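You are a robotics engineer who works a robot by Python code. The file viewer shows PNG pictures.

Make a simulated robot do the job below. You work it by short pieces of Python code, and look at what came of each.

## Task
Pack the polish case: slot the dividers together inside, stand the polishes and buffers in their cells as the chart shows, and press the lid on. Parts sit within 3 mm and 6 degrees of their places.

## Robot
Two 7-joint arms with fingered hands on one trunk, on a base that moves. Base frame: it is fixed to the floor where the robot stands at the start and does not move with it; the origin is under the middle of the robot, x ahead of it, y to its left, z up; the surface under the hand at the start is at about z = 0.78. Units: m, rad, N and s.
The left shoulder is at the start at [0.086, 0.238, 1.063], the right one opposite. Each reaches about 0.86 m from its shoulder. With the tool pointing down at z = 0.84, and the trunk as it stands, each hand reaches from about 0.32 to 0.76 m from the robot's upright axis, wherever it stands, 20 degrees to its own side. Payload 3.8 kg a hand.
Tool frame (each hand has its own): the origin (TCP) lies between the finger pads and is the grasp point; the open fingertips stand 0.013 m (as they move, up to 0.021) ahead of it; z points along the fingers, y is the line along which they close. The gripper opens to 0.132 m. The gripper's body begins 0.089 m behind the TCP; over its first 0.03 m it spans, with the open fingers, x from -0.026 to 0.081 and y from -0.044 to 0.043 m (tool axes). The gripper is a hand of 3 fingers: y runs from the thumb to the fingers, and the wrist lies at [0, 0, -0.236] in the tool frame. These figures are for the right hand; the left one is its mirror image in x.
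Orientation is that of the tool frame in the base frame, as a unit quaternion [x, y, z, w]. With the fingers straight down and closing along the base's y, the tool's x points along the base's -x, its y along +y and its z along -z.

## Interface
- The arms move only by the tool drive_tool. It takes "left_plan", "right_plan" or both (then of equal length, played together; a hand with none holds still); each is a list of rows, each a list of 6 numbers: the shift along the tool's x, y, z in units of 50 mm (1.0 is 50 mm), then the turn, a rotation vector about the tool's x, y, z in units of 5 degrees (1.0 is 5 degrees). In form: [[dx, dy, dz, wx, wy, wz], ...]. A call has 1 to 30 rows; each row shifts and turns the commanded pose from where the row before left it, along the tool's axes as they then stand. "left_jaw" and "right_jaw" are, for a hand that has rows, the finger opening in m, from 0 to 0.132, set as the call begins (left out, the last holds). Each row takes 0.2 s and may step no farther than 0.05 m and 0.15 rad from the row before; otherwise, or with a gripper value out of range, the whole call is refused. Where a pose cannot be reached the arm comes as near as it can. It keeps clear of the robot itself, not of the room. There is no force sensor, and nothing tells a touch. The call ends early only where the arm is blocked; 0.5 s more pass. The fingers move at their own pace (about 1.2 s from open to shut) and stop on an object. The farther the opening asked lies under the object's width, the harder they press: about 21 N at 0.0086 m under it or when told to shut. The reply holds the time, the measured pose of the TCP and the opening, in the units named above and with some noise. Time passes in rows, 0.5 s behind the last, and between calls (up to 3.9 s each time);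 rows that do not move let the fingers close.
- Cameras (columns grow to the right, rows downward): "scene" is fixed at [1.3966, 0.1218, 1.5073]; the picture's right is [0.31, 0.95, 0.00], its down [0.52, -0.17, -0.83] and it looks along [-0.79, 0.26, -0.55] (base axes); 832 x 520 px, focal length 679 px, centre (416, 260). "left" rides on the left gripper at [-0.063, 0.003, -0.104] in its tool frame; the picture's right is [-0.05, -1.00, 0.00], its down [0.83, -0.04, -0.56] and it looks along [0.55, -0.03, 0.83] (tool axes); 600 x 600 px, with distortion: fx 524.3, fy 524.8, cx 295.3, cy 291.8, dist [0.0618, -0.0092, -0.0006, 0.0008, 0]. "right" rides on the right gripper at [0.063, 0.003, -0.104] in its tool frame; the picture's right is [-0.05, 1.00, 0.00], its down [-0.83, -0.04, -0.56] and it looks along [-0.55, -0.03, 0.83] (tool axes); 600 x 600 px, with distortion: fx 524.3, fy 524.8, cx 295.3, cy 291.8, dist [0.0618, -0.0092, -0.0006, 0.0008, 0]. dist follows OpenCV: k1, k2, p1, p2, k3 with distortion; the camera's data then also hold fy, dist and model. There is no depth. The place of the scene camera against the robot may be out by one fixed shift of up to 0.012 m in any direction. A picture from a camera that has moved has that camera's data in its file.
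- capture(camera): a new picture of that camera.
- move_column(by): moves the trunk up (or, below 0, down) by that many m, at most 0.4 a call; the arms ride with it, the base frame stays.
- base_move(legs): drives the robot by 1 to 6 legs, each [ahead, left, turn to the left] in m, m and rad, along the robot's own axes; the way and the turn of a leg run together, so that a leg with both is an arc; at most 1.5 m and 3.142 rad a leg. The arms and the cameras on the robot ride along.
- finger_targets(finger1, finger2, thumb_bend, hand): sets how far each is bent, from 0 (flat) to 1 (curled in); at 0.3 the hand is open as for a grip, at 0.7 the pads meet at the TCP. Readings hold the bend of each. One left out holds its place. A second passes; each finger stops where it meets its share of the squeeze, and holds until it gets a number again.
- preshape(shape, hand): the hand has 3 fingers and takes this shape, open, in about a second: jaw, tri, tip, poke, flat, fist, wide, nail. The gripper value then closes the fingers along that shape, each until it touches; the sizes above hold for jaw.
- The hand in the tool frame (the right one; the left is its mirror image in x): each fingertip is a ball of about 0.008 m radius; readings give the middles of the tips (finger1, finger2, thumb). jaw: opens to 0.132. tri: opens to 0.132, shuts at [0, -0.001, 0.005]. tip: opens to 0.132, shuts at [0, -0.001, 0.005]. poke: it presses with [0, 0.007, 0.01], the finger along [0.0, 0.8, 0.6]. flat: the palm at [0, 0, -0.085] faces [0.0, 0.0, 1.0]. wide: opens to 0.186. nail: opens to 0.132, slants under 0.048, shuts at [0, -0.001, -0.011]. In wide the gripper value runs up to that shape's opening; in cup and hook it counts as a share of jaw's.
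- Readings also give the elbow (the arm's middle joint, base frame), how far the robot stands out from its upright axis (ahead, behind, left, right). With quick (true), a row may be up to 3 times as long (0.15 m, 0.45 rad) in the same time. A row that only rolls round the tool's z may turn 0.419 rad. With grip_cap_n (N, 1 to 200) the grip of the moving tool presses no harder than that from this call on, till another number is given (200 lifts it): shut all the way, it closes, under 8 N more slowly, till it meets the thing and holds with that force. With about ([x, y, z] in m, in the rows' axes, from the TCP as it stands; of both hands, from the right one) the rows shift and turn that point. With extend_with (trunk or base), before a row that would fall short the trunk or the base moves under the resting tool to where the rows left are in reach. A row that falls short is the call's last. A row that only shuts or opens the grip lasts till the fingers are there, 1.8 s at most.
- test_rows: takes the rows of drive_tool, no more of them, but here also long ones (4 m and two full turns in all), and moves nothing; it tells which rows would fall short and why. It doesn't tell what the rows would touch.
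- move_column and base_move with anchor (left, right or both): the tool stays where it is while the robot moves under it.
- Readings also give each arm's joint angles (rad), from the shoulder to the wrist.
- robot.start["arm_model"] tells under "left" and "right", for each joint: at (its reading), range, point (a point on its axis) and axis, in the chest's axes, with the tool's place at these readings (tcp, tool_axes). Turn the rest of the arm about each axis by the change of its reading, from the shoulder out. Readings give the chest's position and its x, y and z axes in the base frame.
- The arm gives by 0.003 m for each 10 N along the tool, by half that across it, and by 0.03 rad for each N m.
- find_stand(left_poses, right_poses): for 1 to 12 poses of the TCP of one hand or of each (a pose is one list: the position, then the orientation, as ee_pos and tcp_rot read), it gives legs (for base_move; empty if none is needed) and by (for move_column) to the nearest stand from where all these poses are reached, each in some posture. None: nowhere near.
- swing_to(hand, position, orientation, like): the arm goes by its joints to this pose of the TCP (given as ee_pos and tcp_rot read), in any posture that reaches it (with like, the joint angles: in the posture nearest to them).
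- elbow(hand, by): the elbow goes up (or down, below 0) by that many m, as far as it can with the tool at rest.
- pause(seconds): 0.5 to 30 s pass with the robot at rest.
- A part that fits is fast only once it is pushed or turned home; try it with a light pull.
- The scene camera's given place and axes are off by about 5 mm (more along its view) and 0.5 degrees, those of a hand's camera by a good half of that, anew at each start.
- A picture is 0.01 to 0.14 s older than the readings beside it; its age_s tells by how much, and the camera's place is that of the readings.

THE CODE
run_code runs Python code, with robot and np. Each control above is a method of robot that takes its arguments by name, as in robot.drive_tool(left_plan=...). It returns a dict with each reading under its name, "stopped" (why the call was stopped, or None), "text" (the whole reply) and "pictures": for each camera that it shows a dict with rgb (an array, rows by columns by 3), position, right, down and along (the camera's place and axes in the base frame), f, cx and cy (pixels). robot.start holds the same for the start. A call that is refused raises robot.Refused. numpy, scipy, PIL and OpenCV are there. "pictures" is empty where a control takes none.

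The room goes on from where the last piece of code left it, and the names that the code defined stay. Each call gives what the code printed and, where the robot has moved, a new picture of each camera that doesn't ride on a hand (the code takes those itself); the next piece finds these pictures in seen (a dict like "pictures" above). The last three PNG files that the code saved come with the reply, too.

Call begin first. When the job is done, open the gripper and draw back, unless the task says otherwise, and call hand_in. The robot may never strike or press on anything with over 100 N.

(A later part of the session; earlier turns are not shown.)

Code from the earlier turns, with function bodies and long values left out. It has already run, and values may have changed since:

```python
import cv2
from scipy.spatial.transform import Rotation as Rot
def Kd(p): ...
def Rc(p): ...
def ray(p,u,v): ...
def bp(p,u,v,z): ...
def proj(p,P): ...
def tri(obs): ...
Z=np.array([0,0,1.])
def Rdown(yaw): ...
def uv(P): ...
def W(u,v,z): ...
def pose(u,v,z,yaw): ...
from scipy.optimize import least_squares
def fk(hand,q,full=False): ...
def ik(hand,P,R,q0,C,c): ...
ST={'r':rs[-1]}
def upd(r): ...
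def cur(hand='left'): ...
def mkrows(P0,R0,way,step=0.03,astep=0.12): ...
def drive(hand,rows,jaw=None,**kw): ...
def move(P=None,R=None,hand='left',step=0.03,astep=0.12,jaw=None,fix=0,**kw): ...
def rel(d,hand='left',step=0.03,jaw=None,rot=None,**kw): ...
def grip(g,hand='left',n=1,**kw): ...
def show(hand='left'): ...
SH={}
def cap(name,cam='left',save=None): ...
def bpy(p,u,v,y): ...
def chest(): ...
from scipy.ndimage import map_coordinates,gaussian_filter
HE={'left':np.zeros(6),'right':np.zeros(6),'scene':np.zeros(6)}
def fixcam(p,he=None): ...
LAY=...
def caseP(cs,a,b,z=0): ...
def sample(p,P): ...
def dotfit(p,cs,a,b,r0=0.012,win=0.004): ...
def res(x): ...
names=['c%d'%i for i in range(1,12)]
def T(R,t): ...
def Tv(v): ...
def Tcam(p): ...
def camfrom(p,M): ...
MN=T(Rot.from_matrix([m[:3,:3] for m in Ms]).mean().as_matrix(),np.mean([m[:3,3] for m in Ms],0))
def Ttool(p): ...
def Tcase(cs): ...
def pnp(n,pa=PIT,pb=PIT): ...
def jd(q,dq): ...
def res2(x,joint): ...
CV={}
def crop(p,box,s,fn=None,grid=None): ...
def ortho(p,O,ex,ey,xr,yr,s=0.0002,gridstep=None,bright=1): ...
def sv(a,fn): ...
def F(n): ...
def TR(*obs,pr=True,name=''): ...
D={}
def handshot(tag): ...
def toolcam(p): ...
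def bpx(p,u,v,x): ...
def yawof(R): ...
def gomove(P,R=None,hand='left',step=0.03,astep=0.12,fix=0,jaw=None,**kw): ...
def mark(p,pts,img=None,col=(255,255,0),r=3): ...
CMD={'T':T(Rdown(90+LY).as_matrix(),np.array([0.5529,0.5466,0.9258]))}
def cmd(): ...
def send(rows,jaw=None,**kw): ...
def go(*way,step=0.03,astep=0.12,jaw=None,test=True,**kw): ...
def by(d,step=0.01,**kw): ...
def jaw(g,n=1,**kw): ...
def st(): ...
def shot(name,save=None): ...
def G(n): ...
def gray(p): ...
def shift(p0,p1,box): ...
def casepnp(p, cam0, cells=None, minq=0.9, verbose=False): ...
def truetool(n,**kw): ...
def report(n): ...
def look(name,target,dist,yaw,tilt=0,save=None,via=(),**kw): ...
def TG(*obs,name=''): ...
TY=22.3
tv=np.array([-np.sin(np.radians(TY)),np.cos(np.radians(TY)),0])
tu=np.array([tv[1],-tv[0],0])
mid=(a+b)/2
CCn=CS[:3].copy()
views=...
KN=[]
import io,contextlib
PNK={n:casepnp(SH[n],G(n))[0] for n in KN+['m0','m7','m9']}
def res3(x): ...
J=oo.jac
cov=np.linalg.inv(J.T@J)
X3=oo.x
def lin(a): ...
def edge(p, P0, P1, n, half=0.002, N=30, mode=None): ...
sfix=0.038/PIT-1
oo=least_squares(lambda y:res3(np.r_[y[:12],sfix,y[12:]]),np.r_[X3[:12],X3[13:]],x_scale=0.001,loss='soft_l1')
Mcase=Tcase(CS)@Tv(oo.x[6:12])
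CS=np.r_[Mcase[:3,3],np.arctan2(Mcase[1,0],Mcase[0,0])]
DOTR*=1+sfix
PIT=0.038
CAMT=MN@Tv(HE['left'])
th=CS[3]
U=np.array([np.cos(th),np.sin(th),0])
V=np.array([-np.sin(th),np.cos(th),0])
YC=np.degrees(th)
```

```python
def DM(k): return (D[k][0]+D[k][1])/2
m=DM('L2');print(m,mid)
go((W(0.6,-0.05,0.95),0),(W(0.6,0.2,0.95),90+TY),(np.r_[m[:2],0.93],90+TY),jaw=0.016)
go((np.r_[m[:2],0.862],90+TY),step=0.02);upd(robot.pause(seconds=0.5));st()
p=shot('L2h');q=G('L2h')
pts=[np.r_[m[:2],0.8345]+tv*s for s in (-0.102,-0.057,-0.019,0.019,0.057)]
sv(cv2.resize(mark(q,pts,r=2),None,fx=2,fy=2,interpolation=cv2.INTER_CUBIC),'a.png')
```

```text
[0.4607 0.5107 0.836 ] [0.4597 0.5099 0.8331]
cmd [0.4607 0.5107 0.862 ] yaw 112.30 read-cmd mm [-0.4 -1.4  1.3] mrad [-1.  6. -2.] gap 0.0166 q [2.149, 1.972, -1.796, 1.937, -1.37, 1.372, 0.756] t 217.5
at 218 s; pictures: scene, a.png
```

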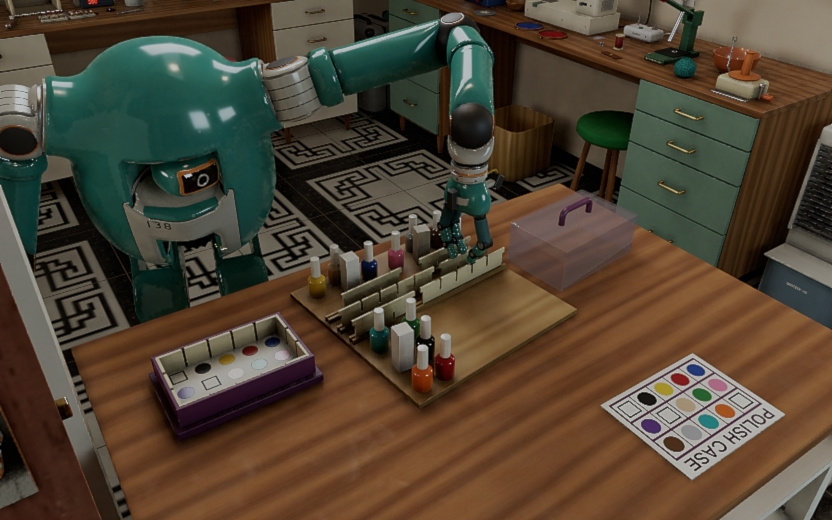

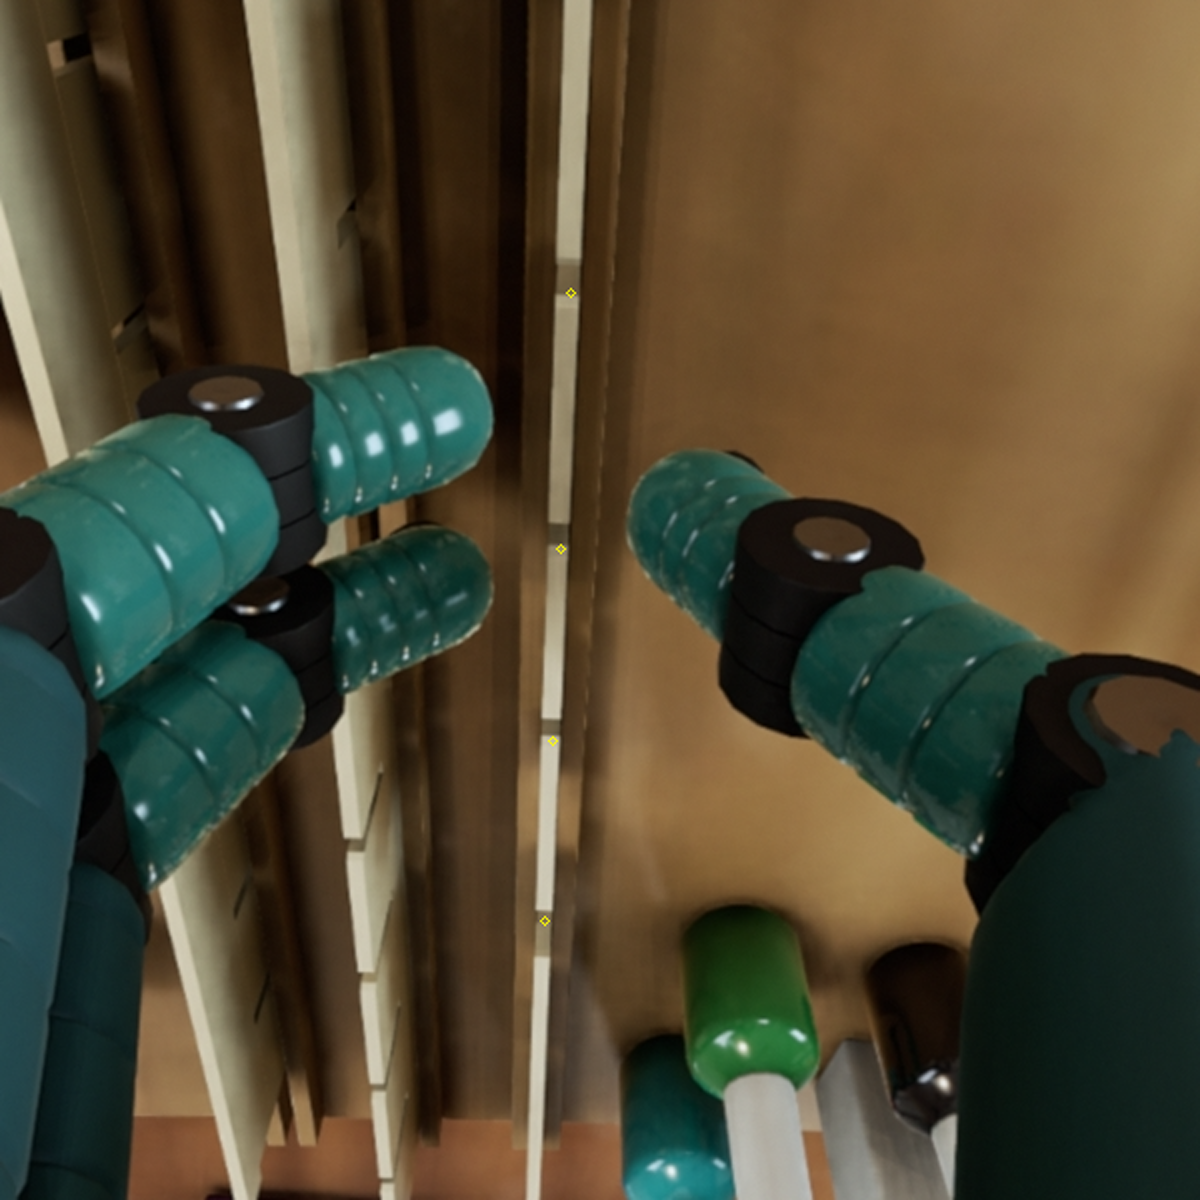

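```python
def TC(p): return camfrom(p,CAMT)
def plateT(v):  # v = x,y,z,yaw,pitch of the top edge's middle in the tool frame (z along the tool = downward)
    return T((Rot.from_euler('z',v[3])*Rot.from_euler('y',v[4])).as_matrix(),np.array(v[:3]))
def tp(M,P): 
    P=np.asarray(P,float);return P@M[:3,:3].T+M[:3,3]
def lum(p,P): return lin(sample(p,P)).mean(-1)
def strip_center(c,M,s,half=0.004):
    ys=np.arange(-half,half,0.00005);xs=s+np.linspace(-0.002,0.002,9)
    P=np.stack(np.broadcast_arrays(xs[:,None],ys[None,:],0.),-1)
    S=sample(c,tp(M,P)).mean(0)
    if np.isnan(S).any(): return None
    L=lin(S)[:,1]*0.5+lin(S)[:,2]*0.5
    g=gaussian_filter(L,2,order=1,mode='nearest')
    best=None
    for w in range(52,70):
        sc=np.minimum(g[:-w],-g[w:]);k=sc.argmax()
        if best is None or sc[k]>best[0]: best=(sc[k],k,w)
    _,k,w=best
    def ref(k,sg):
        a=max(k-6,0);seg=np.maximum(sg*g[a:k+7],0)**2;return (seg*ys[a:a+len(seg)]).sum()/(seg.sum()+1e-20)
    l,r=ref(k,1),ref(k+w,-1)
    return (l+r)/2,r-l,best[0]
def along_edge(c,M,s,sg,half=0.003):
    xs=s+np.arange(-half,half,0.00005);ys=np.linspace(-0.0007,0.0007,7)
    P=np.stack(np.broadcast_arrays(xs[None,:],ys[:,None],0.),-1)
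    S=sample(c,tp(M,P)).mean(0)
    if np.isnan(S).any(): return None
    L=lin(S)[:,1:].mean(-1);g=sg*gaussian_filter(L,4,order=1,mode='nearest');k=g.argmax()
    a=max(k-8,0);seg=np.maximum(g[a:k+9]-0.5*g[k],0)
    return (seg*xs[a:a+len(seg)]).sum()/(seg.sum()+1e-20),g[k]
def platefit(p,v0,kind,pitch0=None,psig=0.003,zsig=0.05,verbose=True,stations=None,edges=None):
    c=TC(p);v=np.array(v0,float);v0=np.array(v0,float);pitch0=v[4] if pitch0 is None else pitch0
    if kind=='L':
        st_=stations or [-0.045,-0.035,-0.028,0.03,0.04,0.048,0.066,0.075,0.085,0.095];ed=edges or [(-0.0218,-1),(0.0162,-1),(0.0542,-1),(0.102,-1)]
    else:
        st_=stations or [-0.058,-0.05,-0.042,0.025,0.035,0.045,0.058];ed=edges or [(-0.064,1),(0.064,-1)]
    for it in range(3):
        M=plateT(v);o1=[];o2=[];ws=[]
        for s in st_:
            o=strip_center(c,M,s,0.005 if it==0 else 0.003)
            if o: o1.append((s,proj(c,tp(M,[s,o[0],0]))[0]));ws.append(o[1])
        if it>0:
          for s,sg in ed:
            o=along_edge(c,M,s,sg,0.005 if it==1 else 0.002)
            if o: o2.append((s,proj(c,tp(M,[o[0],0,0]))[0]))
        def f(v):
            M=plateT(v);out=[]
            for s,px in o1:
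                a,b=proj(c,tp(M,[[s-0.005,0,0],[s+0.005,0,0]]));n=np.array([b[1]-a[1],a[0]-b[0]]);out.append((px-a)@n/np.linalg.norm(n)/0.2)
            for s,px in o2: out.append((proj(c,tp(M,[s,0,0]))[0][1]-px[1])/0.4)
            out+= [(v[4]-pitch0)/psig,(v[2]-v0[2])/(zsig if it else 1e-4),(v[0]-v0[0])/0.05]
            return np.array(out)
        oo=least_squares(f,v,x_scale=0.001,loss='soft_l1');v=oo.x
    if verbose: print('plate x,y,z mm',np.round(v[:3]*1000,2),'yaw,pitch deg',np.round(np.degrees(v[3:]),2),'res',np.round(oo.fun[:-3],1),'w',np.round(np.array(ws)*1000,2))
    return v
v=platefit(SH['L2h'],[0,0,0.027,0,0],'L')
Mw=SH['L2h']['cmd']@plateT(v);print(Mw[:3,3])
```

```text
plate x,y,z mm [-1.01  0.42 28.88] yaw,pitch deg [-0.1  -0.05] res [ 0.4  0.1 -0.4 -0.5 -0.2  0.7 -0.5 -0.  -0.4  1.5  0.4 -2.2  0.6  0.1] w [2.86 2.89 2.89 2.71 2.88 2.88 2.88 2.78 2.83 2.84]
[0.46   0.5115 0.8331]
at 218 s; pictures: none, as the robot has not moved
```

```python
def toolmove(d=(0,0,0),rot=(0,0,0),about=(0,0,0),step=0.01,astep=0.05,**kw):
    # shift/turn in the tool's own axes (rot in degrees) about a point given in the tool frame
    Rr=Rot.from_rotvec(np.radians(rot)).as_matrix();ab=np.array(about,float)
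    M=CMD['T']@T(Rr,np.array(d,float)+ab-Rr@ab)
    return go((M[:3,3],Rot.from_matrix(M[:3,:3])),step=step,astep=astep,test=False,**kw)
jaw(0.010,n=2)
toolmove([v[0],v[1],v[2]-0.012],[0,0,np.degrees(v[3])])
p=shot('L2h2');v=platefit(p,[0,0,0.012,0,0],'L')
toolmove([v[0],v[1],v[2]+0.001],step=0.005);st()
p=shot('L2g0','a.png');v=platefit(p,[0,0,-0.001,0,0],'L')
jaw(0.0,n=2);st();print(ST['r']['left_fingertips'])
p=shot('L2g1','b.png');v1=platefit(p,v,'L',stations=[-0.045,-0.035,-0.028,0.04,0.048,0.066,0.075,0.085,0.095],edges=[(-0.0218,-1),(0.0542,-1),(0.102,-1)])
```

```text
plate x,y,z mm [-0.25 -0.36 12.05] yaw,pitch deg [-0.11 -0.02] res [-0.1  0.1  0.2 -0.1  0.3 -0.3 -0.3 -0.7  0.3  0.6  0.3 -2.4  1.9 -0.2] w [2.92 2.86 2.87 2.76 2.82 2.91 2.84 2.86 2.73 2.8 ]
cmd [0.4602 0.5118 0.8321] yaw 112.40 read-cmd mm [ 0.1 -1.9  1.8] mrad [-1.  6. -4.] gap 0.0097 q [2.087, 1.953, -1.831, 1.941, -1.395, 1.278, 0.759] t 220.5
plate x,y,z mm [ 0.73  0.09 -1.  ] yaw,pitch deg [-0.08  0.05] res [-0.2  0.2  0.  -0.5  0.3  0.1 -0.5  0.5  0.4 -0.4 -0.  -0.3  1.2 -0.5] w [2.92 2.93 2.89 2.8  2.84 2.82 2.88 2.89 2.95 2.91]
cmd [0.4602 0.5118 0.8321] yaw 112.40 read-cmd mm [-0.  -1.9  1.8] mrad [-1.  6. -4.] gap 0.0002 q [2.087, 1.953, -1.831, 1.941, -1.395, 1.278, 0.757] t 221.6
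[[-0.0119, 0.0072, 0.0046], [0.0118, 0.0073, 0.0049], [0.0, -0.0082, 0.0031]]
plate x,y,z mm [ 0.48  0.11 -2.24] yaw,pitch deg [-0.05  0.16] res [-0.6  0.4  0.1  0.6 -0.1  0.1 -0.5  0.1 -0.2 -0.2  1.6 -1. ] w [3.06 3.06 3.02 2.99 2.92 2.94 2.97 2.88 2.86]
at 222 s; pictures: scene, a.png, b.png
```

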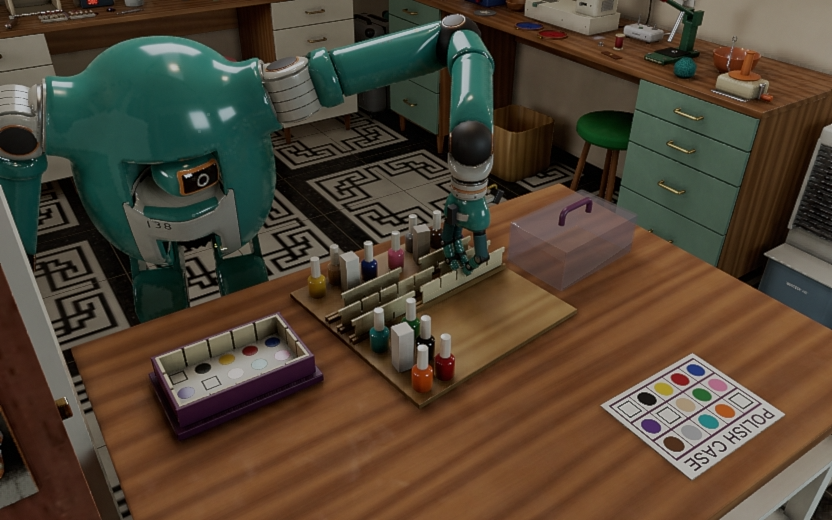

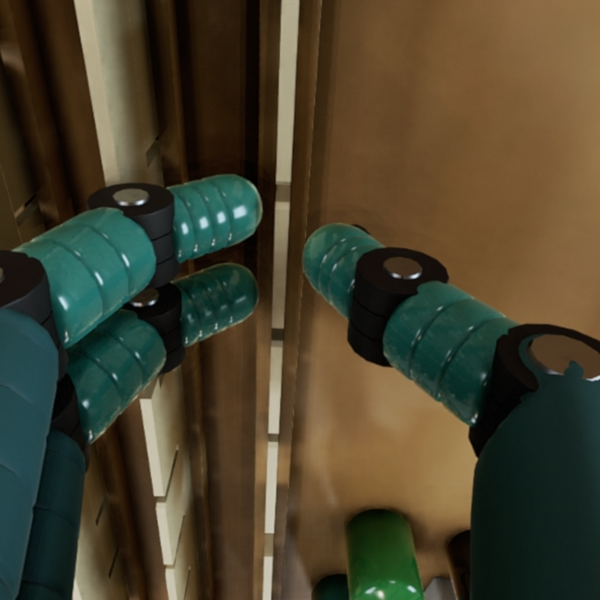

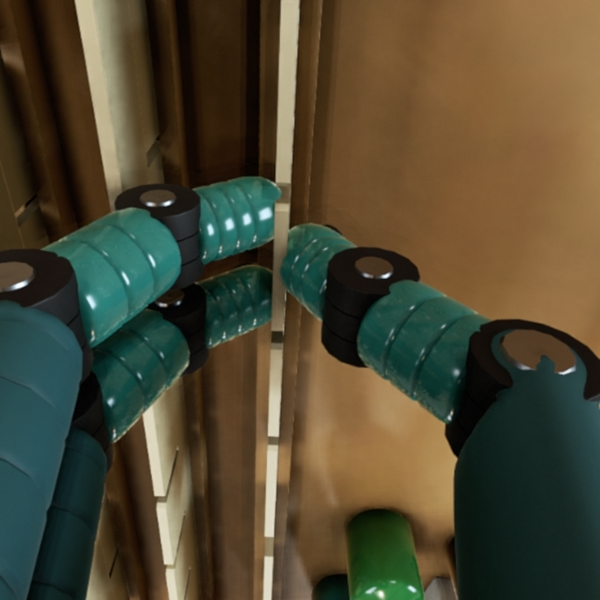

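```python
LS=dict(stations=[-0.045,-0.035,-0.028,0.04,0.048,0.066,0.075,0.085,0.095],edges=[(-0.0218,-1),(0.0162,-1),(0.0542,-1),(0.102,-1)])
by([0,0,0.015],step=0.005)
p=shot('L2g2');v2=platefit(p,v1,'L',psig=0.01,**LS)
by([0,0,0.085],step=0.02);st()
p=shot('L2g3');v3=platefit(p,v2,'L',psig=0.01,**LS)
crop(p,(200,0,380,600),2,'a.png')
ps=cap('s','scene');u,w=proj(ps,cmd()[0])[0].astype(int);crop(ps,(u-90,w-50,u+90,w+70),6,'b.png')
```

```text
plate x,y,z mm [ 0.48 -0.2  -2.34] yaw,pitch deg [-0.11  0.17] res [-0.8 -0.2  0.5  4.   4.1  0.5 -0.1 -1.7 -4.2  0.2 -1.1  2.2 -0.4] w [3.86 3.87 3.87 3.81 3.78 3.63 3.33 3.26 3.2 ]
cmd [0.4602 0.5118 0.9321] yaw 112.40 read-cmd mm [-1.1 -0.5  1.9] mrad [-1.  6. -4.] gap 0.0002 q [2.187, 1.993, -1.616, 1.894, -1.3, 1.588, 0.742] t 224.0
plate x,y,z mm [ 0.72 -1.5  -2.11] yaw,pitch deg [0.91 0.18] res [-3.8  1.4  4.2 -5.3 -3.2 -1.1  0.   2.   2.9  0.2 -0.9  1.5 -0.3] w [2.18 2.19 2.16 3.9  3.88 3.72 3.51 3.33 3.17]
at 224 s; pictures: scene, a.png, b.png
```

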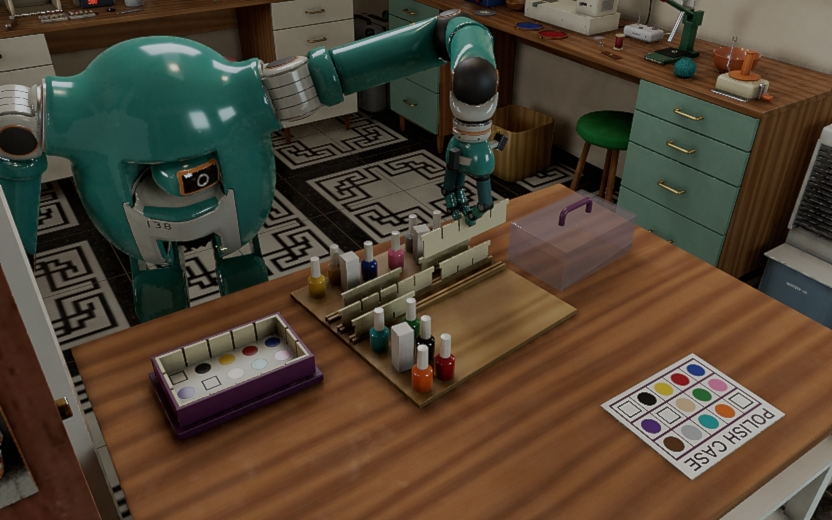

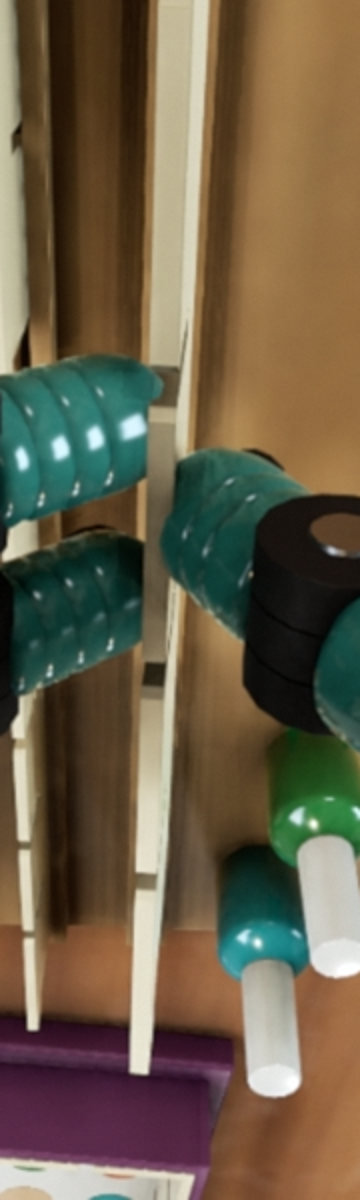

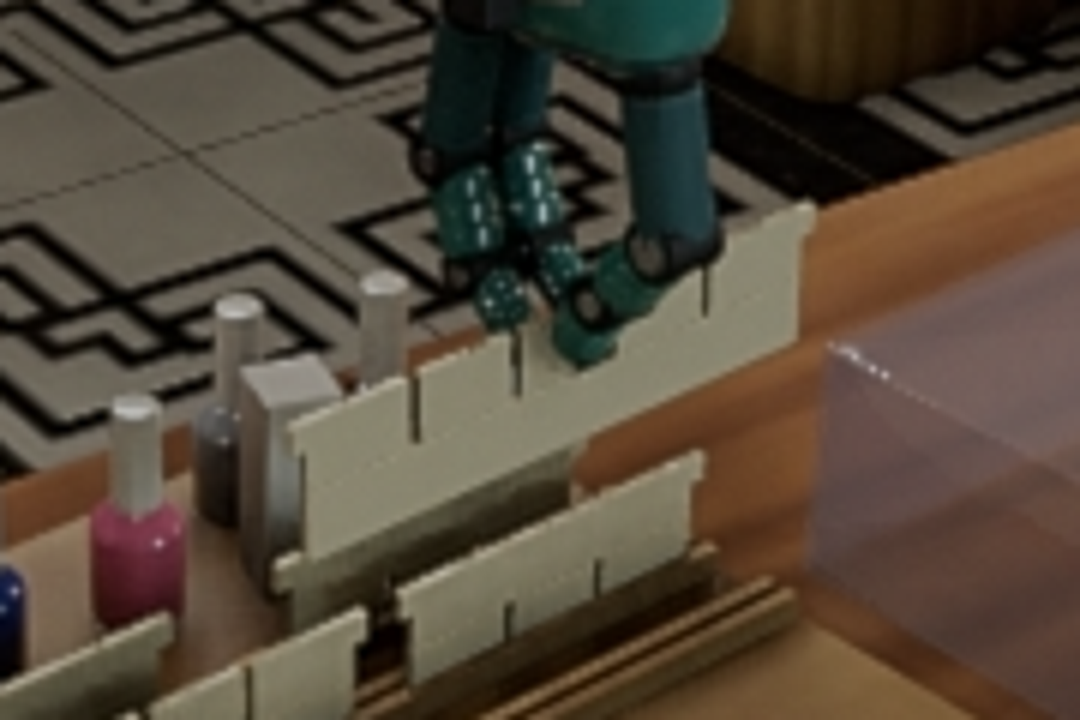

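```python
PH=0.0445
def plateT6(v):
    return T((Rot.from_euler('z',v[3])*Rot.from_euler('y',v[4])*Rot.from_euler('x',v[5])).as_matrix(),np.array(v[:3]))
def img_edge(p,px,n,t,half,sg=0,tl=3,ch='gb'):
    # strongest edge along n near px, averaged along t; returns offset in px and strength
    s=np.arange(-half-3,half+3.01,0.25);k=np.arange(-tl,tl+.1,1.)
    Q=px+k[:,None,None]*t+s[None,:,None]*n
    img=p['rgb']
    if Q.min()<0 or Q.max()>598: return None
    S=np.stack([map_coordinates(img[...,c].astype(float),[Q[...,1],Q[...,0]],order=1) for c in range(3)],-1).mean(0)
    S=lin(S);g=gaussian_filter(S,(2.5,0),order=(1,0),mode='nearest')
    g=np.linalg.norm(g,axis=1) if sg==0 else sg*g[:,1:].mean(1)
    gi=g[12:-12];k=gi.argmax()+12
    if k in(12,len(g)-13) : return None
    d=g[k-1]-2*g[k]+g[k+1]
    return s[k]+(0.25*0.5*(g[k-1]-g[k+1])/d if d else 0),g[k]*4
def edgefit(p,cam,model,v0,sig0,halfs=(5,2.5,1.5),minst=0.006,draw=None,vinit=None):
    # model(v) -> list of (P, tangent, outward-point, sign, sigma_px) in the frame of cam
    v=np.array(v0 if vinit is None else vinit,float);v0=np.array(v0,float);sig0=np.array(sig0,float)
    for half in halfs:
        E=model(v);idx=[];obs=[];ns=[];sg_=[]
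        Pa=proj(cam,[e[0] for e in E]);Pb=proj(cam,[e[0]+0.0005*e[1] for e in E]);Pc=proj(cam,[e[0]+0.0005*e[2] for e in E])
        for i,e in enumerate(E):
            t=Pb[i]-Pa[i];t/=np.linalg.norm(t);n=np.array([t[1],-t[0]]);n*=np.sign(n@(Pc[i]-Pa[i]))
            if e[4]<=0: continue
            o=img_edge(p,Pa[i],n,t,half,e[3],tl=e[5] if len(e)>5 else 3)
            if o and o[1]>minst: idx.append(i);obs.append(Pa[i]+o[0]*n);ns.append(n);sg_.append(e[4])
        obs=np.array(obs);ns=np.array(ns);sg_=np.array(sg_)
        def f(v):
            E=model(v);Q=proj(cam,[E[i][0] for i in idx]);return np.r_[((Q-obs)*ns).sum(1)/sg_]
        def ff(v):
            r=f(v);return np.r_[np.sign(r)*np.sqrt(2*2*np.log1p(r*r/4)),(v-v0)/sig0]
        oo=least_squares(ff,v,x_scale=0.001);v=oo.x
    r=f(v)*sg_
    info=dict(n=len(idx),N=len(E),med=np.median(abs(r)),out=int((abs(r)>0.7).sum()),sd=np.sqrt(np.diag(np.linalg.inv(oo.jac.T@oo.jac))),obs=obs,r=r,idx=idx)
    if draw is not None:
        s=draw.shape[0]/p['rgb'].shape[0]
        for q,e in zip(obs,r): cv2.circle(draw,(int(round((q[0]+.5)*s-.5)),int(round((q[1]+.5)*s-.5))),2,(0,255,0) if abs(e)<0.7 else (255,0,0),-1)
    return v,info
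def big(p,s=2): return cv2.resize(p['rgb'],None,fx=s,fy=s,interpolation=cv2.INTER_CUBIC)
def platemodel(kind,side,xs,ends):
    def model(v):
        M=plateT6(v);R=M[:3,:3];ex,ey,ez=R.T;E=[]
        for s in xs:
            for sy in (1,-1):
                if sy==side:  # this face is seen: its lower edge is the outline
                    continue
                E.append((tp(M,[s,sy*0.0015,0]),ex,sy*ey,0,0.25))
        if side:
            L=0.097 if kind=='L' else 0.059
            for s in np.arange(-L+0.004,L-0.003,0.006):
                P=tp(M,[s,side*0.0015,PH])
                if kind=='S' and abs(abs(s)-0.019)<0.005: continue
                if -0.03<P[0]<0.06 : continue
                E.append((P,ex,side*ey,0,0.3))
        for s,sg in ends: E.append((tp(M,[s,0,0]),ey,ex,sg,0.4,2))
        return E
    return model
LXS=[-0.049,-0.044,-0.039,-0.034,-0.029,0.03,0.036,0.042,0.048,0.066,0.073,0.08,0.087,0.094]
LEN=[(-0.0218,-1),(0.0162,-1),(0.0542,-1),(0.102,0)]
def pv(v,info): print('x,y,z',np.round(v[:3]*1000,2),'yaw,pitch,roll',np.round(np.degrees(v[3:]),2),'n',info['n'],'/',info['N'],'med %.2f'%info['med'],'out',info['out'],'sd',np.round(info['sd']*[1e3,1e3,1e3,57.3,57.3,57.3],2))
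go((W(0.70,0.33,0.94),90+TY));upd(robot.pause(seconds=0.5))
p=shot('L2g4');img=big(p)
vL,info=edgefit(p,TC(p),platemodel('L',-1,LXS,LEN),np.r_[v2[0],0.0002,v2[2:],np.radians(3.5)],[0.002,0.002,0.002,0.02,0.005,0.05],draw=img);pv(vL,info)
sv(img[:,300:900],'a.png')
```

```text
x,y,z [ 0.49  0.29 -2.31] yaw,pitch,roll [-0.26  0.15  2.97] n 27 / 35 med 0.09 out 1 sd [0.26 0.02 0.48 0.02 0.2  0.05]
at 226 s; pictures: scene, a.png
```

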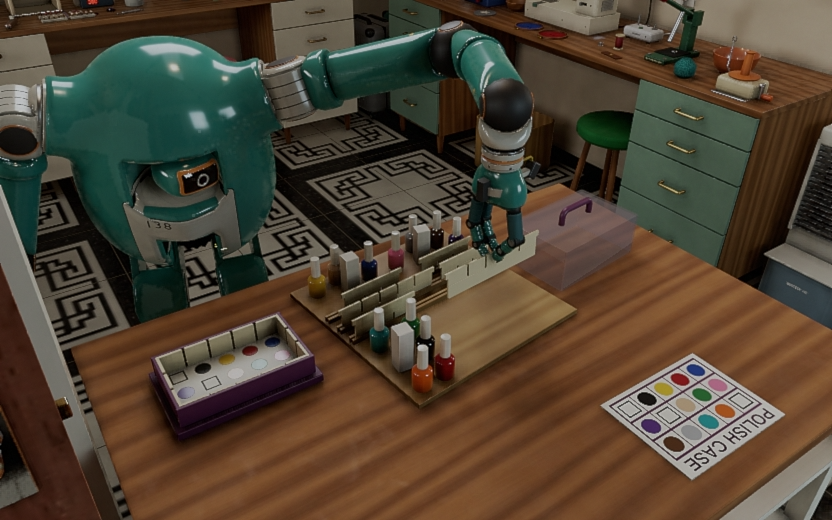

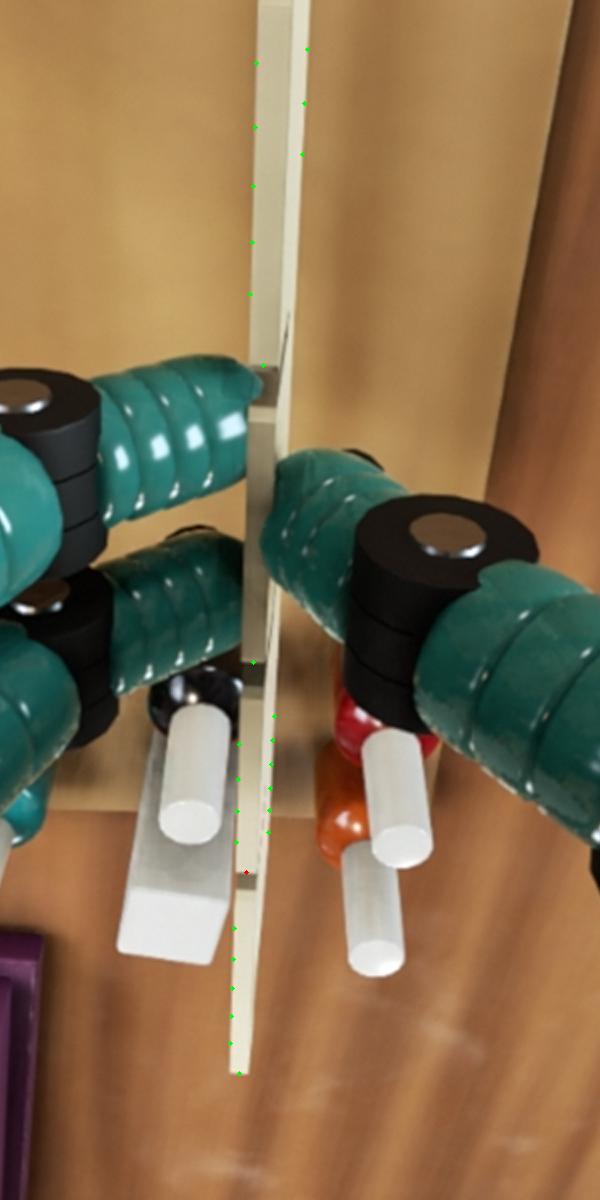

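```python
WH=0.0338
def capsules(g):
    yt=g/2+0.008;d=yt-0.014
    segs=[]
    for x in (-0.012,0.012):
        p=[np.array([x,yt,0.005]),np.array([x,0.0301+0.89*d,-0.0126-0.1*d]),np.array([x,0.048+0.6*d,-0.038]),np.array([x,0.033,-0.09])]
        segs+=[(p[0],p[1],0.008,0.0093),(p[1],p[2],0.0093,0.0105),(p[2],p[3],0.0105,0.011)]
    p=[np.array([0,-yt,0.004]),np.array([0,-0.0265-0.75*d,-0.0145-0.06*d]),np.array([0,-0.0472-0.55*d,-0.041]),np.array([0,-0.033,-0.09])]
    segs+=[(p[0],p[1],0.008,0.0095),(p[1],p[2],0.0095,0.011),(p[2],p[3],0.011,0.012)]
    return segs
def spheres(g,n=10):
    C_=[];R_=[]
    for a,b,r0,r1 in capsules(g):
        for t in np.linspace(0,1,n): C_.append(a+(b-a)*t);R_.append(r0+(r1-r0)*t)
    return np.array(C_),np.array(R_)
def hidden_hand(Pt,g,margin=0.003):
    # Pt: points in the tool frame
    C_,R_=spheres(g);o=CAMT[:3,3];d=Pt-o;L=np.linalg.norm(d,axis=1);d=d/L[:,None]
    c=C_-o;t=d@c.T;dist=np.sqrt(np.maximum((c*c).sum(1)[None,:]-t*t,0))
    return ((dist<R_+margin)&(t<L[:,None])&(t>0)).any(1)
def hidden_box(o,P,lo,hi):
    d=P-o
    with np.errstate(divide='ignore',invalid='ignore'):
        t0=(np.array(lo)-o)/d;t1=(np.array(hi)-o)/d
    tn=np.minimum(t0,t1).max(1);tf=np.maximum(t0,t1).min(1)
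    return (tn<tf)&(tn<0.999)&(tf>0)
IN={'L':[],'S':[],'items':[]}
def casepts():
    E=[]
    for (i,j),nm in LAY.items():
        c=np.array([(i-1)*PIT,(2-j)*PIT,0])
        if (i,j) in IN['items']: continue
        if nm!='buf':
            for a in np.arange(12)*np.pi/6+0.2:
                n=np.array([np.cos(a),np.sin(a),0]);E.append((c+DOTR*n,np.array([-n[1],n[0],0]),n,0,0.25,1))
        else:
            for a in np.arange(4)*np.pi/2:
                n=np.array([np.cos(a),np.sin(a),0]);t=np.array([-n[1],n[0],0])
                for s in (-0.005,0.005): E.append((c+0.012*n+s*t,t,n,1,0.4,2))
    for sg in (1,-1):
        for i in range(3):
            for s in (-0.011,0,0.011): E.append((np.array([(i-1)*PIT+s,sg*0.0975,WH]),np.array([1.,0,0]),np.array([0,sg,0.]),-1,0.3,3))
        for j in range(5):
            for s in (-0.011,0,0.011): E.append((np.array([sg*0.0594,(j-2)*PIT+s,WH]),np.array([0,1.,0]),np.array([sg,0,0.]),-1,0.3,3))
    return E
OFF={'T':np.eye(4)}   # true tool (in the frame of CS) = OFF @ commanded
OFF['T'][:3,3]=[0.0014,-0.0001,0.0004]
def track(p,held=None,draw=None,verbose=True,halfs=(9,4,2,1.5),update=True):
    # returns the tool pose in the case frame. held: list of (T in tool, lo, hi)
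    Tt0=np.linalg.inv(Tcase(CS))@OFF['T']@p['cmd'];M0=Tt0@CAMT
    E=casepts();P=np.array([e[0] for e in E]);o=M0[:3,3];m=0.0025
    hid=hidden_hand(tp(np.linalg.inv(Tt0),P),p.get('gap',ST['r']['left_finger_gap']))
    fl=P[:,2]<0.01
    for lo,hi in [([-.07,.0935-m,0],[.07,.103,WH]),([-.07,-.103,0],[.07,-.0935+m,WH]),([.0555-m,-.1,0],[.065,.1,WH]),([-.065,-.1,0],[-.0555+m,.1,WH])]:
        hid|=fl&hidden_box(o,P,lo,hi)
    for a in IN['L']: hid|=hidden_box(o,P,[a-.0015-m,-.104,0],[a+.0015+m,.104,PH+.001])
    for b in IN['S']: hid|=hidden_box(o,P,[-.066,b-.0015-m,0],[.066,b+.0015+m,PH+.001])
    for (i,j) in IN['items']:
        c=np.array([(i-1)*PIT,(2-j)*PIT,0])
        hid|=hidden_box(o,P,c+[-.016,-.016,0],c+[.016,.016,.077 if LAY[(i,j)]=='buf' else .048])|hidden_box(o,P,c+[-.01,-.01,0],c+[.01,.01,.08])
    for Th,lo,hi in held or []:
        Mi=np.linalg.inv(Tt0@Th);hid|=hidden_box(tp(Mi,o),tp(Mi,P),lo,hi)
    Pc=tp(np.linalg.inv(M0),P);hid|=(Pc[:,2]<0.03)|(abs(Pc[:,0]/Pc[:,2])>0.56)|(abs(Pc[:,1]/Pc[:,2])>0.56)
    E=[e for e,h in zip(E,hid) if not h]
    P=np.array([e[0] for e in E]);Tn=np.array([e[1] for e in E]);Nn=np.array([e[2] for e in E])
    def model(v):
        Mi=np.linalg.inv(Tt0@Tv(v));Q=tp(Mi,P);A_=Tn@Mi[:3,:3].T;B2=Nn@Mi[:3,:3].T
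        return [(Q[k],A_[k],B2[k])+E[k][3:] for k in range(len(E))]
    v,info=edgefit(p,TC(p),model,np.zeros(6),[0.003,0.003,0.0015,0.006,0.006,0.015],halfs=halfs,draw=draw)
    Tt=Tt0@Tv(v)
    if verbose: print('track d',np.round(v[:3]*1000,2),np.round(v[3:]*1000,1),'n',info['n'],'/',info['N'],'med %.2f'%info['med'],'out',info['out'],'sd',np.round(info['sd']*1000,2))
    if update: OFF['T']=Tcase(CS)@Tt@np.linalg.inv(p['cmd'])
    return Tt
def shot(name,save=None):
    p=cap(name,'left',save);p['cmd']=CMD['T'].copy();p['gap']=ST['r']['left_finger_gap'];return p
def platebox(v,kind):
    L=0.104 if kind=='L' else 0.066
    return (plateT6(v),[-L,-0.004,-0.001],[L,0.004,PH+0.001])
# plate target in the case frame: long plate, camera on the +b side
def Ltarget(a,zbot,db=0,pitch=0):
    R=Rdown(90).as_matrix()
    return T(R,np.array([a,db,zbot+PH]))@T(Rot.from_euler('y',pitch,degrees=True).as_matrix(),np.zeros(3))
def cmdfor(Tp,Th): return np.linalg.inv(OFF['T'])@Tcase(CS)@Tp@np.linalg.inv(Th)
def goT(M,**kw): return go((M[:3,3],Rot.from_matrix(M[:3,:3])),**kw)
def pinfo(Tt,Th,kind):
    M=Tt@Th;L=0.097 if kind=='L' else 0.059
    print('  bottom near',np.round(tp(M,[-L,0,PH])*1000,2),'bottom far',np.round(tp(M,[L,0,PH])*1000,2),'top mid',np.round(M[:3,3]*1000,2))
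    return M
M=cmdfor(Ltarget(0.019,0.09),plateT6(vL));print(M[:3,3])
go(np.r_[cmd()[0][:2],0.945]);goT(T(M[:3,:3],np.r_[M[:2,3],0.945]),step=0.025)
goT(cmdfor(Ltarget(0.019,WH+0.018),plateT6(vL)),step=0.015);upd(robot.pause(seconds=0.5));st()
p=shot('L2i0');img=big(p)
Tt=track(p,[platebox(vL,'L')],draw=img)
v_,info=edgefit(p,TC(p),platemodel('L',-1,LXS,LEN),vL,[0.002,0.002,0.002,0.02,0.005,0.05],draw=img,halfs=(2.5,1.5));pv(v_,info)
pinfo(Tt,plateT6(vL),'L');sv(img,'a.png')
```

```text
[0.5954 0.102  0.928 ]
cmd [0.5954 0.102  0.8898] yaw 105.51 read-cmd mm [ 1.4 -1.2 -1.3] mrad [-0.  6.  5.] gap 0.0001 q [2.264, 0.812, -1.637, 1.442, -1.196, 1.424, 1.325] t 232.0
track d [ 0.06 -0.33  0.53] [ 0.3  1.2 -4.3] n 65 / 74 med 0.24 out 21 sd [0.13 0.13 0.08 1.52 1.35 0.64]
x,y,z [ 0.43  0.17 -2.45] yaw,pitch,roll [0.28 0.15 3.1 ] n 20 / 35 med 0.08 out 1 sd [0.26 0.07 0.46 0.06 0.2  0.07]
  bottom near [18.9  96.9  51.16] bottom far [ 19.74 -97.1   51.35] top mid [19.3  -0.06 95.76]
at 232 s; pictures: scene, a.png
```

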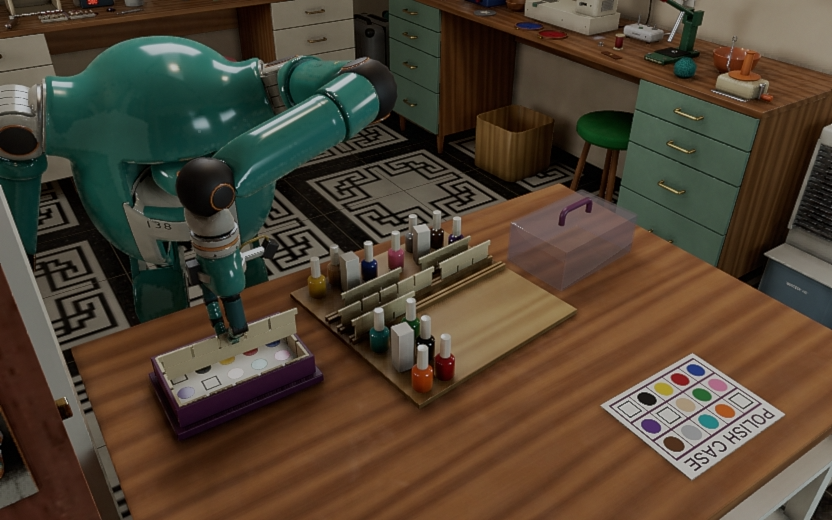

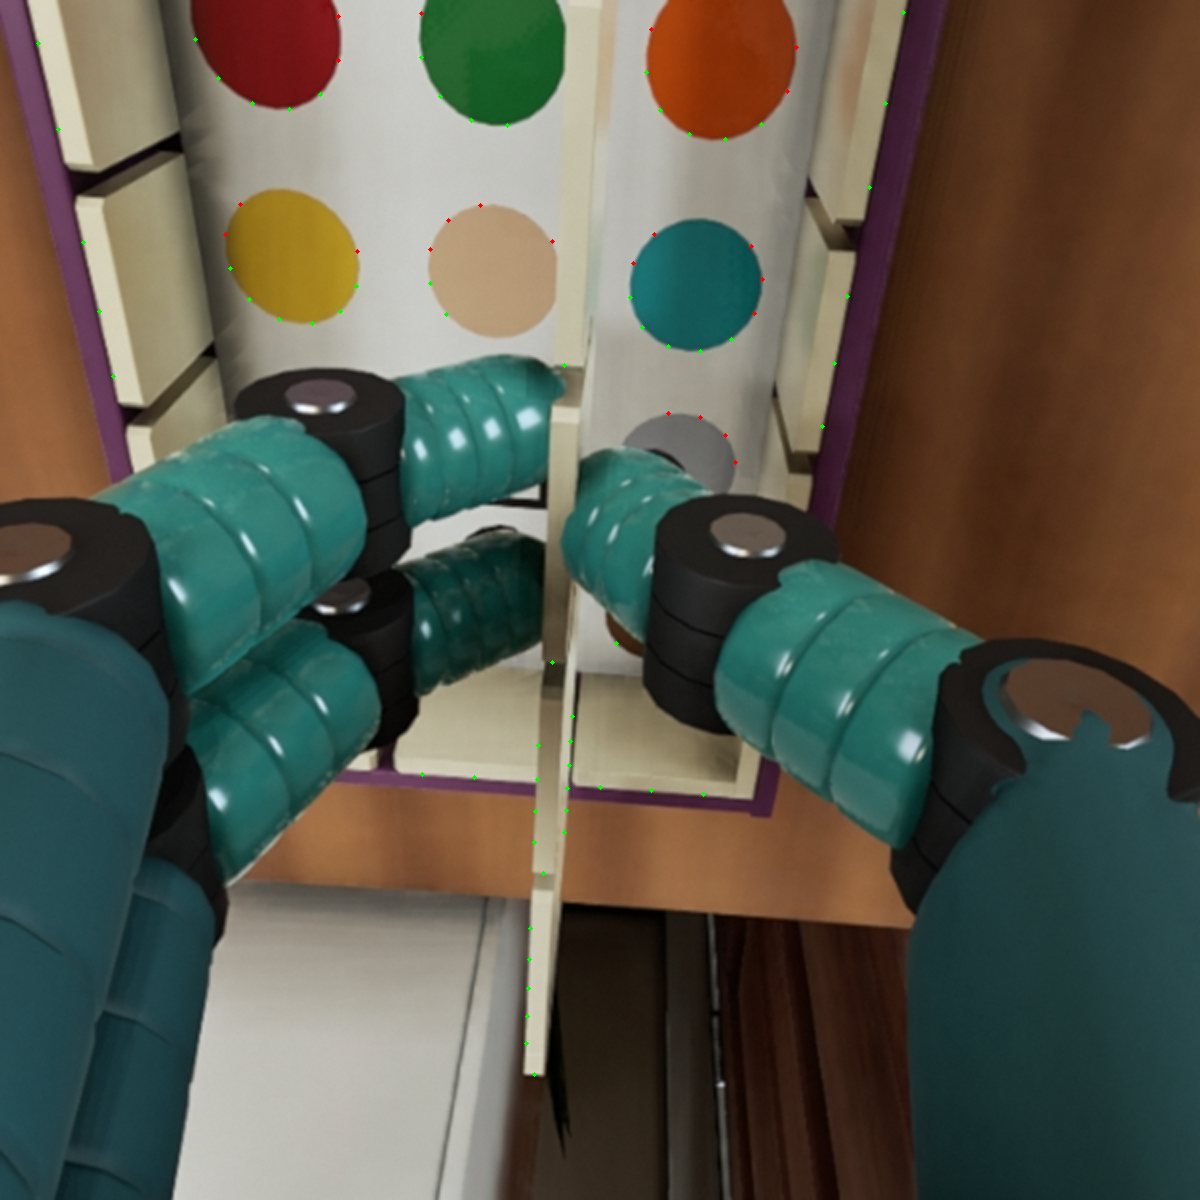

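```python
for rr_ in (0.0122,0.0123,0.0124,0.0125):
    DOTR=rr_;track(SH['L2i0'],[platebox(vL,'L')],update=False)
DOTR=0.0124
upd(robot.pause(seconds=1.0));p=shot('L2i1')
for n in ('L2g3','L2g4','L2i0','L2i1'):
    v_,info=edgefit(SH[n],TC(p),platemodel('L',-1,LXS,LEN),vL,[0.002,0.002,0.002,0.02,0.005,0.05],halfs=(3,1.5),minst=0.002);pv(v_,info)
sv(np.hstack([np.array(crop(SH[n],(250,0,320,560),2)) for n in ('L2g1','L2g2','L2g3','L2g4','L2i0','L2i1')]),'a.png')
```

```text
track d [0.06 0.   0.  ] [ 0.1 -0.6 -0.1] n 67 / 76 med 0.23 out 21 sd [0.12 0.13 0.08 1.51 1.27 0.58]
track d [ 0.33 -0.09  0.08] [-1.3 -1.6  0.2] n 73 / 76 med 0.25 out 10 sd [0.11 0.12 0.08 1.39 1.21 0.53]
track d [ 0.49 -0.13  0.08] [-2.  -2.4 -0.1] n 73 / 76 med 0.13 out 0 sd [0.1  0.11 0.07 1.25 1.1  0.45]
track d [ 0.53 -0.14  0.04] [-2.1 -2.7 -0.4] n 74 / 77 med 0.08 out 0 sd [0.1  0.11 0.07 1.22 1.09 0.43]
x,y,z [ 0.52  0.28 -2.23] yaw,pitch,roll [-0.25  0.18  2.81] n 27 / 35 med 0.07 out 1 sd [0.26 0.02 0.46 0.02 0.19 0.05]
x,y,z [ 0.48  0.29 -2.34] yaw,pitch,roll [-0.26  0.14  2.97] n 27 / 35 med 0.09 out 1 sd [0.26 0.02 0.48 0.02 0.2  0.05]
x,y,z [ 0.42  0.1  -2.5 ] yaw,pitch,roll [0.35 0.13 3.14] n 26 / 35 med 0.09 out 0 sd [0.25 0.02 0.45 0.02 0.19 0.05]
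x,y,z [ 0.41  0.1  -2.51] yaw,pitch,roll [0.34 0.13 3.12] n 26 / 35 med 0.10 out 1 sd [0.25 0.02 0.45 0.02 0.19 0.05]
at 233 s; pictures: scene, a.png
```

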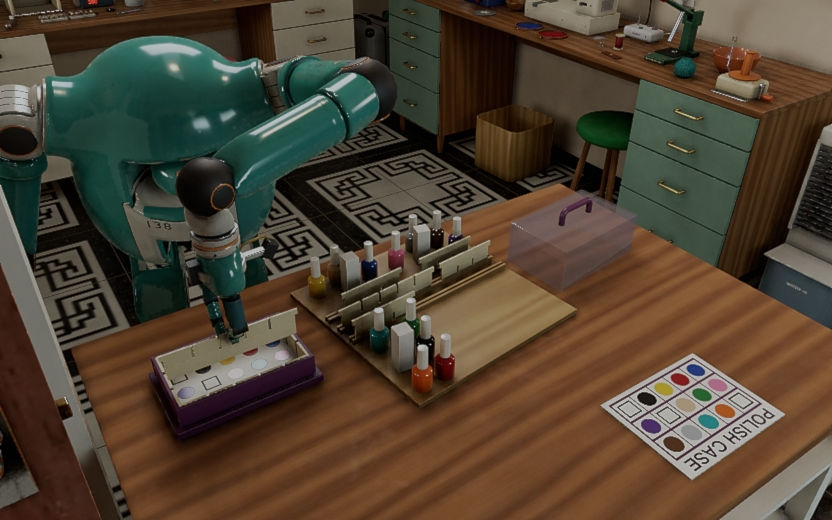

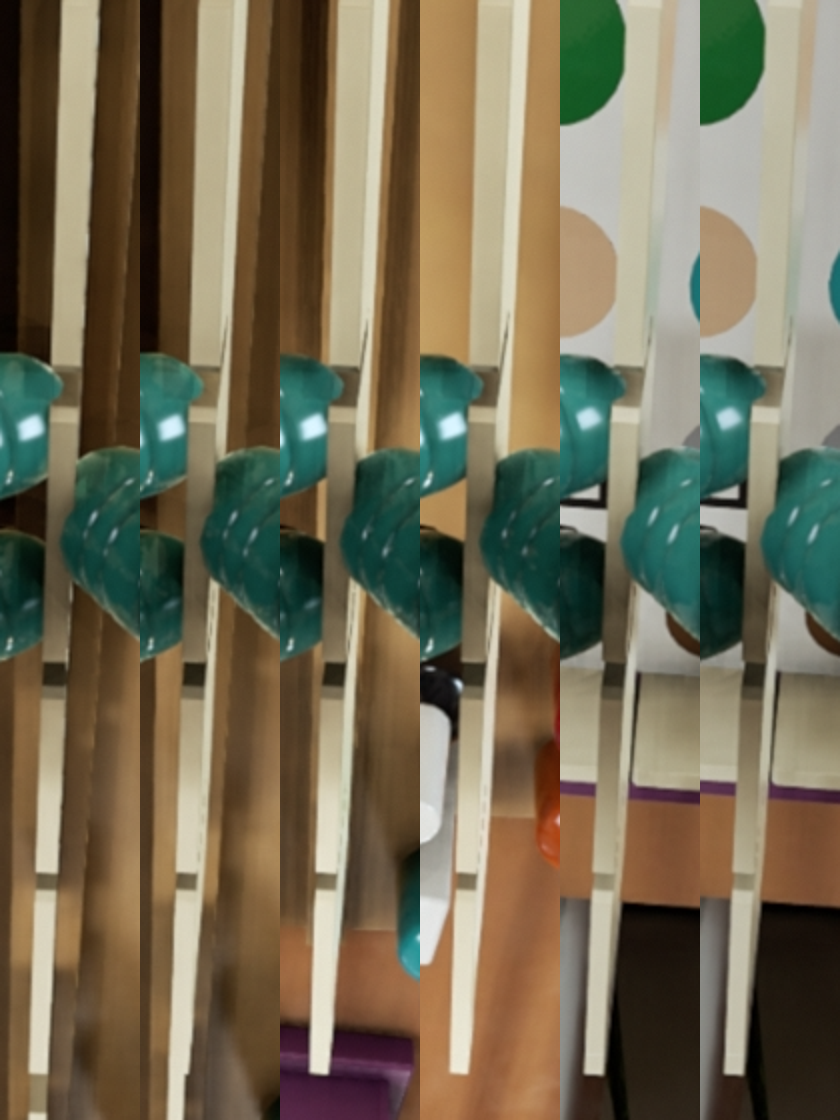

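```python
DOTR=0.0125
def Ptarget(kind,pos,zbot,dl=0,pitch=0,yaw0=None):
    # dl: shift along the plate's own x (toward its far end)
    if kind=='L': R=Rdown(90).as_matrix();c=np.array([pos,0,zbot])
    else: R=Rdown(SY if yaw0 is None else yaw0).as_matrix();c=np.array([0,pos,zbot])
    return T(R,c)@T(np.eye(3),[dl,0,0])@T(Rot.from_euler('y',pitch,degrees=True).as_matrix(),np.zeros(3))@T(np.eye(3),[0,0,-PH])
HP={'v':v_.copy(),'kind':'L','side':-1,'xs':LXS,'ends':LEN}
def measure(name,save=None,halfs=(5,2.5,1.5),wait=0.5):
    if wait: upd(robot.pause(seconds=wait))
    p=shot(name);img=big(p)
    v,info=edgefit(p,TC(p),platemodel(HP['kind'],HP['side'],HP['xs'],HP['ends']),HP['v'],[0.002,0.002,0.002,0.02,0.005,0.02],halfs=(4,2,1.5),minst=0.002,draw=img);pv(v,info)
    HP['v']=v
    Tt=track(p,[platebox(v,HP['kind'])],draw=img,halfs=halfs)
    M=pinfo(Tt,plateT6(v),HP['kind'])
    if save: sv(img,save)
    return M
def place(Tp,step=0.003,**kw): return goT(cmdfor(Tp,plateT6(HP['v'])),step=step,astep=0.02,test=False,**kw)
measure('L2i2')
tg=Ptarget('L',0.019,WH+0.0055,-0.0015,-1.5)
place(tg);measure('L2i3')
place(tg);measure('L2i4','a.png')
```

```text
x,y,z [ 0.39  0.1  -2.56] yaw,pitch,roll [0.34 0.11 3.13] n 26 / 35 med 0.07 out 1 sd [0.25 0.02 0.45 0.02 0.19 0.05]
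track d [ 0.51 -0.24 -0.08] [-2.2 -2.6 -0.4] n 74 / 77 med 0.09 out 0 sd [0.1  0.11 0.07 1.22 1.08 0.43]
  bottom near [20.36 96.61 51.75] bottom far [ 19.21 -97.39  51.38] top mid [19.75 -0.47 96.07]
x,y,z [ 0.38  0.13 -2.58] yaw,pitch,roll [0.36 0.1  3.22] n 27 / 35 med 0.16 out 2 sd [0.25 0.02 0.45 0.02 0.19 0.05]
track d [-0.65 -0.18  0.19] [2.4 3.1 6.1] n 72 / 79 med 0.07 out 0 sd [0.07 0.1  0.07 1.18 0.91 0.42]
  bottom near [19.91 99.   41.35] bottom far [ 18.71 -94.95  36.93] top mid [19.13  1.01 83.63]
x,y,z [ 0.43  0.11 -2.5 ] yaw,pitch,roll [ 0.51 -0.05  3.2 ] n 26 / 35 med 0.16 out 2 sd [0.26 0.02 0.46 0.02 0.19 0.06]
track d [ 0.1  -0.46 -0.39] [ 1.5 -8.5 -3.2] n 73 / 79 med 0.09 out 0 sd [0.07 0.1  0.07 1.17 0.91 0.42]
  bottom near [19.55 98.75 43.21] bottom far [ 19.53 -95.12  35.96] top mid [19.49  0.15 84.06]
at 237 s; pictures: scene, a.png
```

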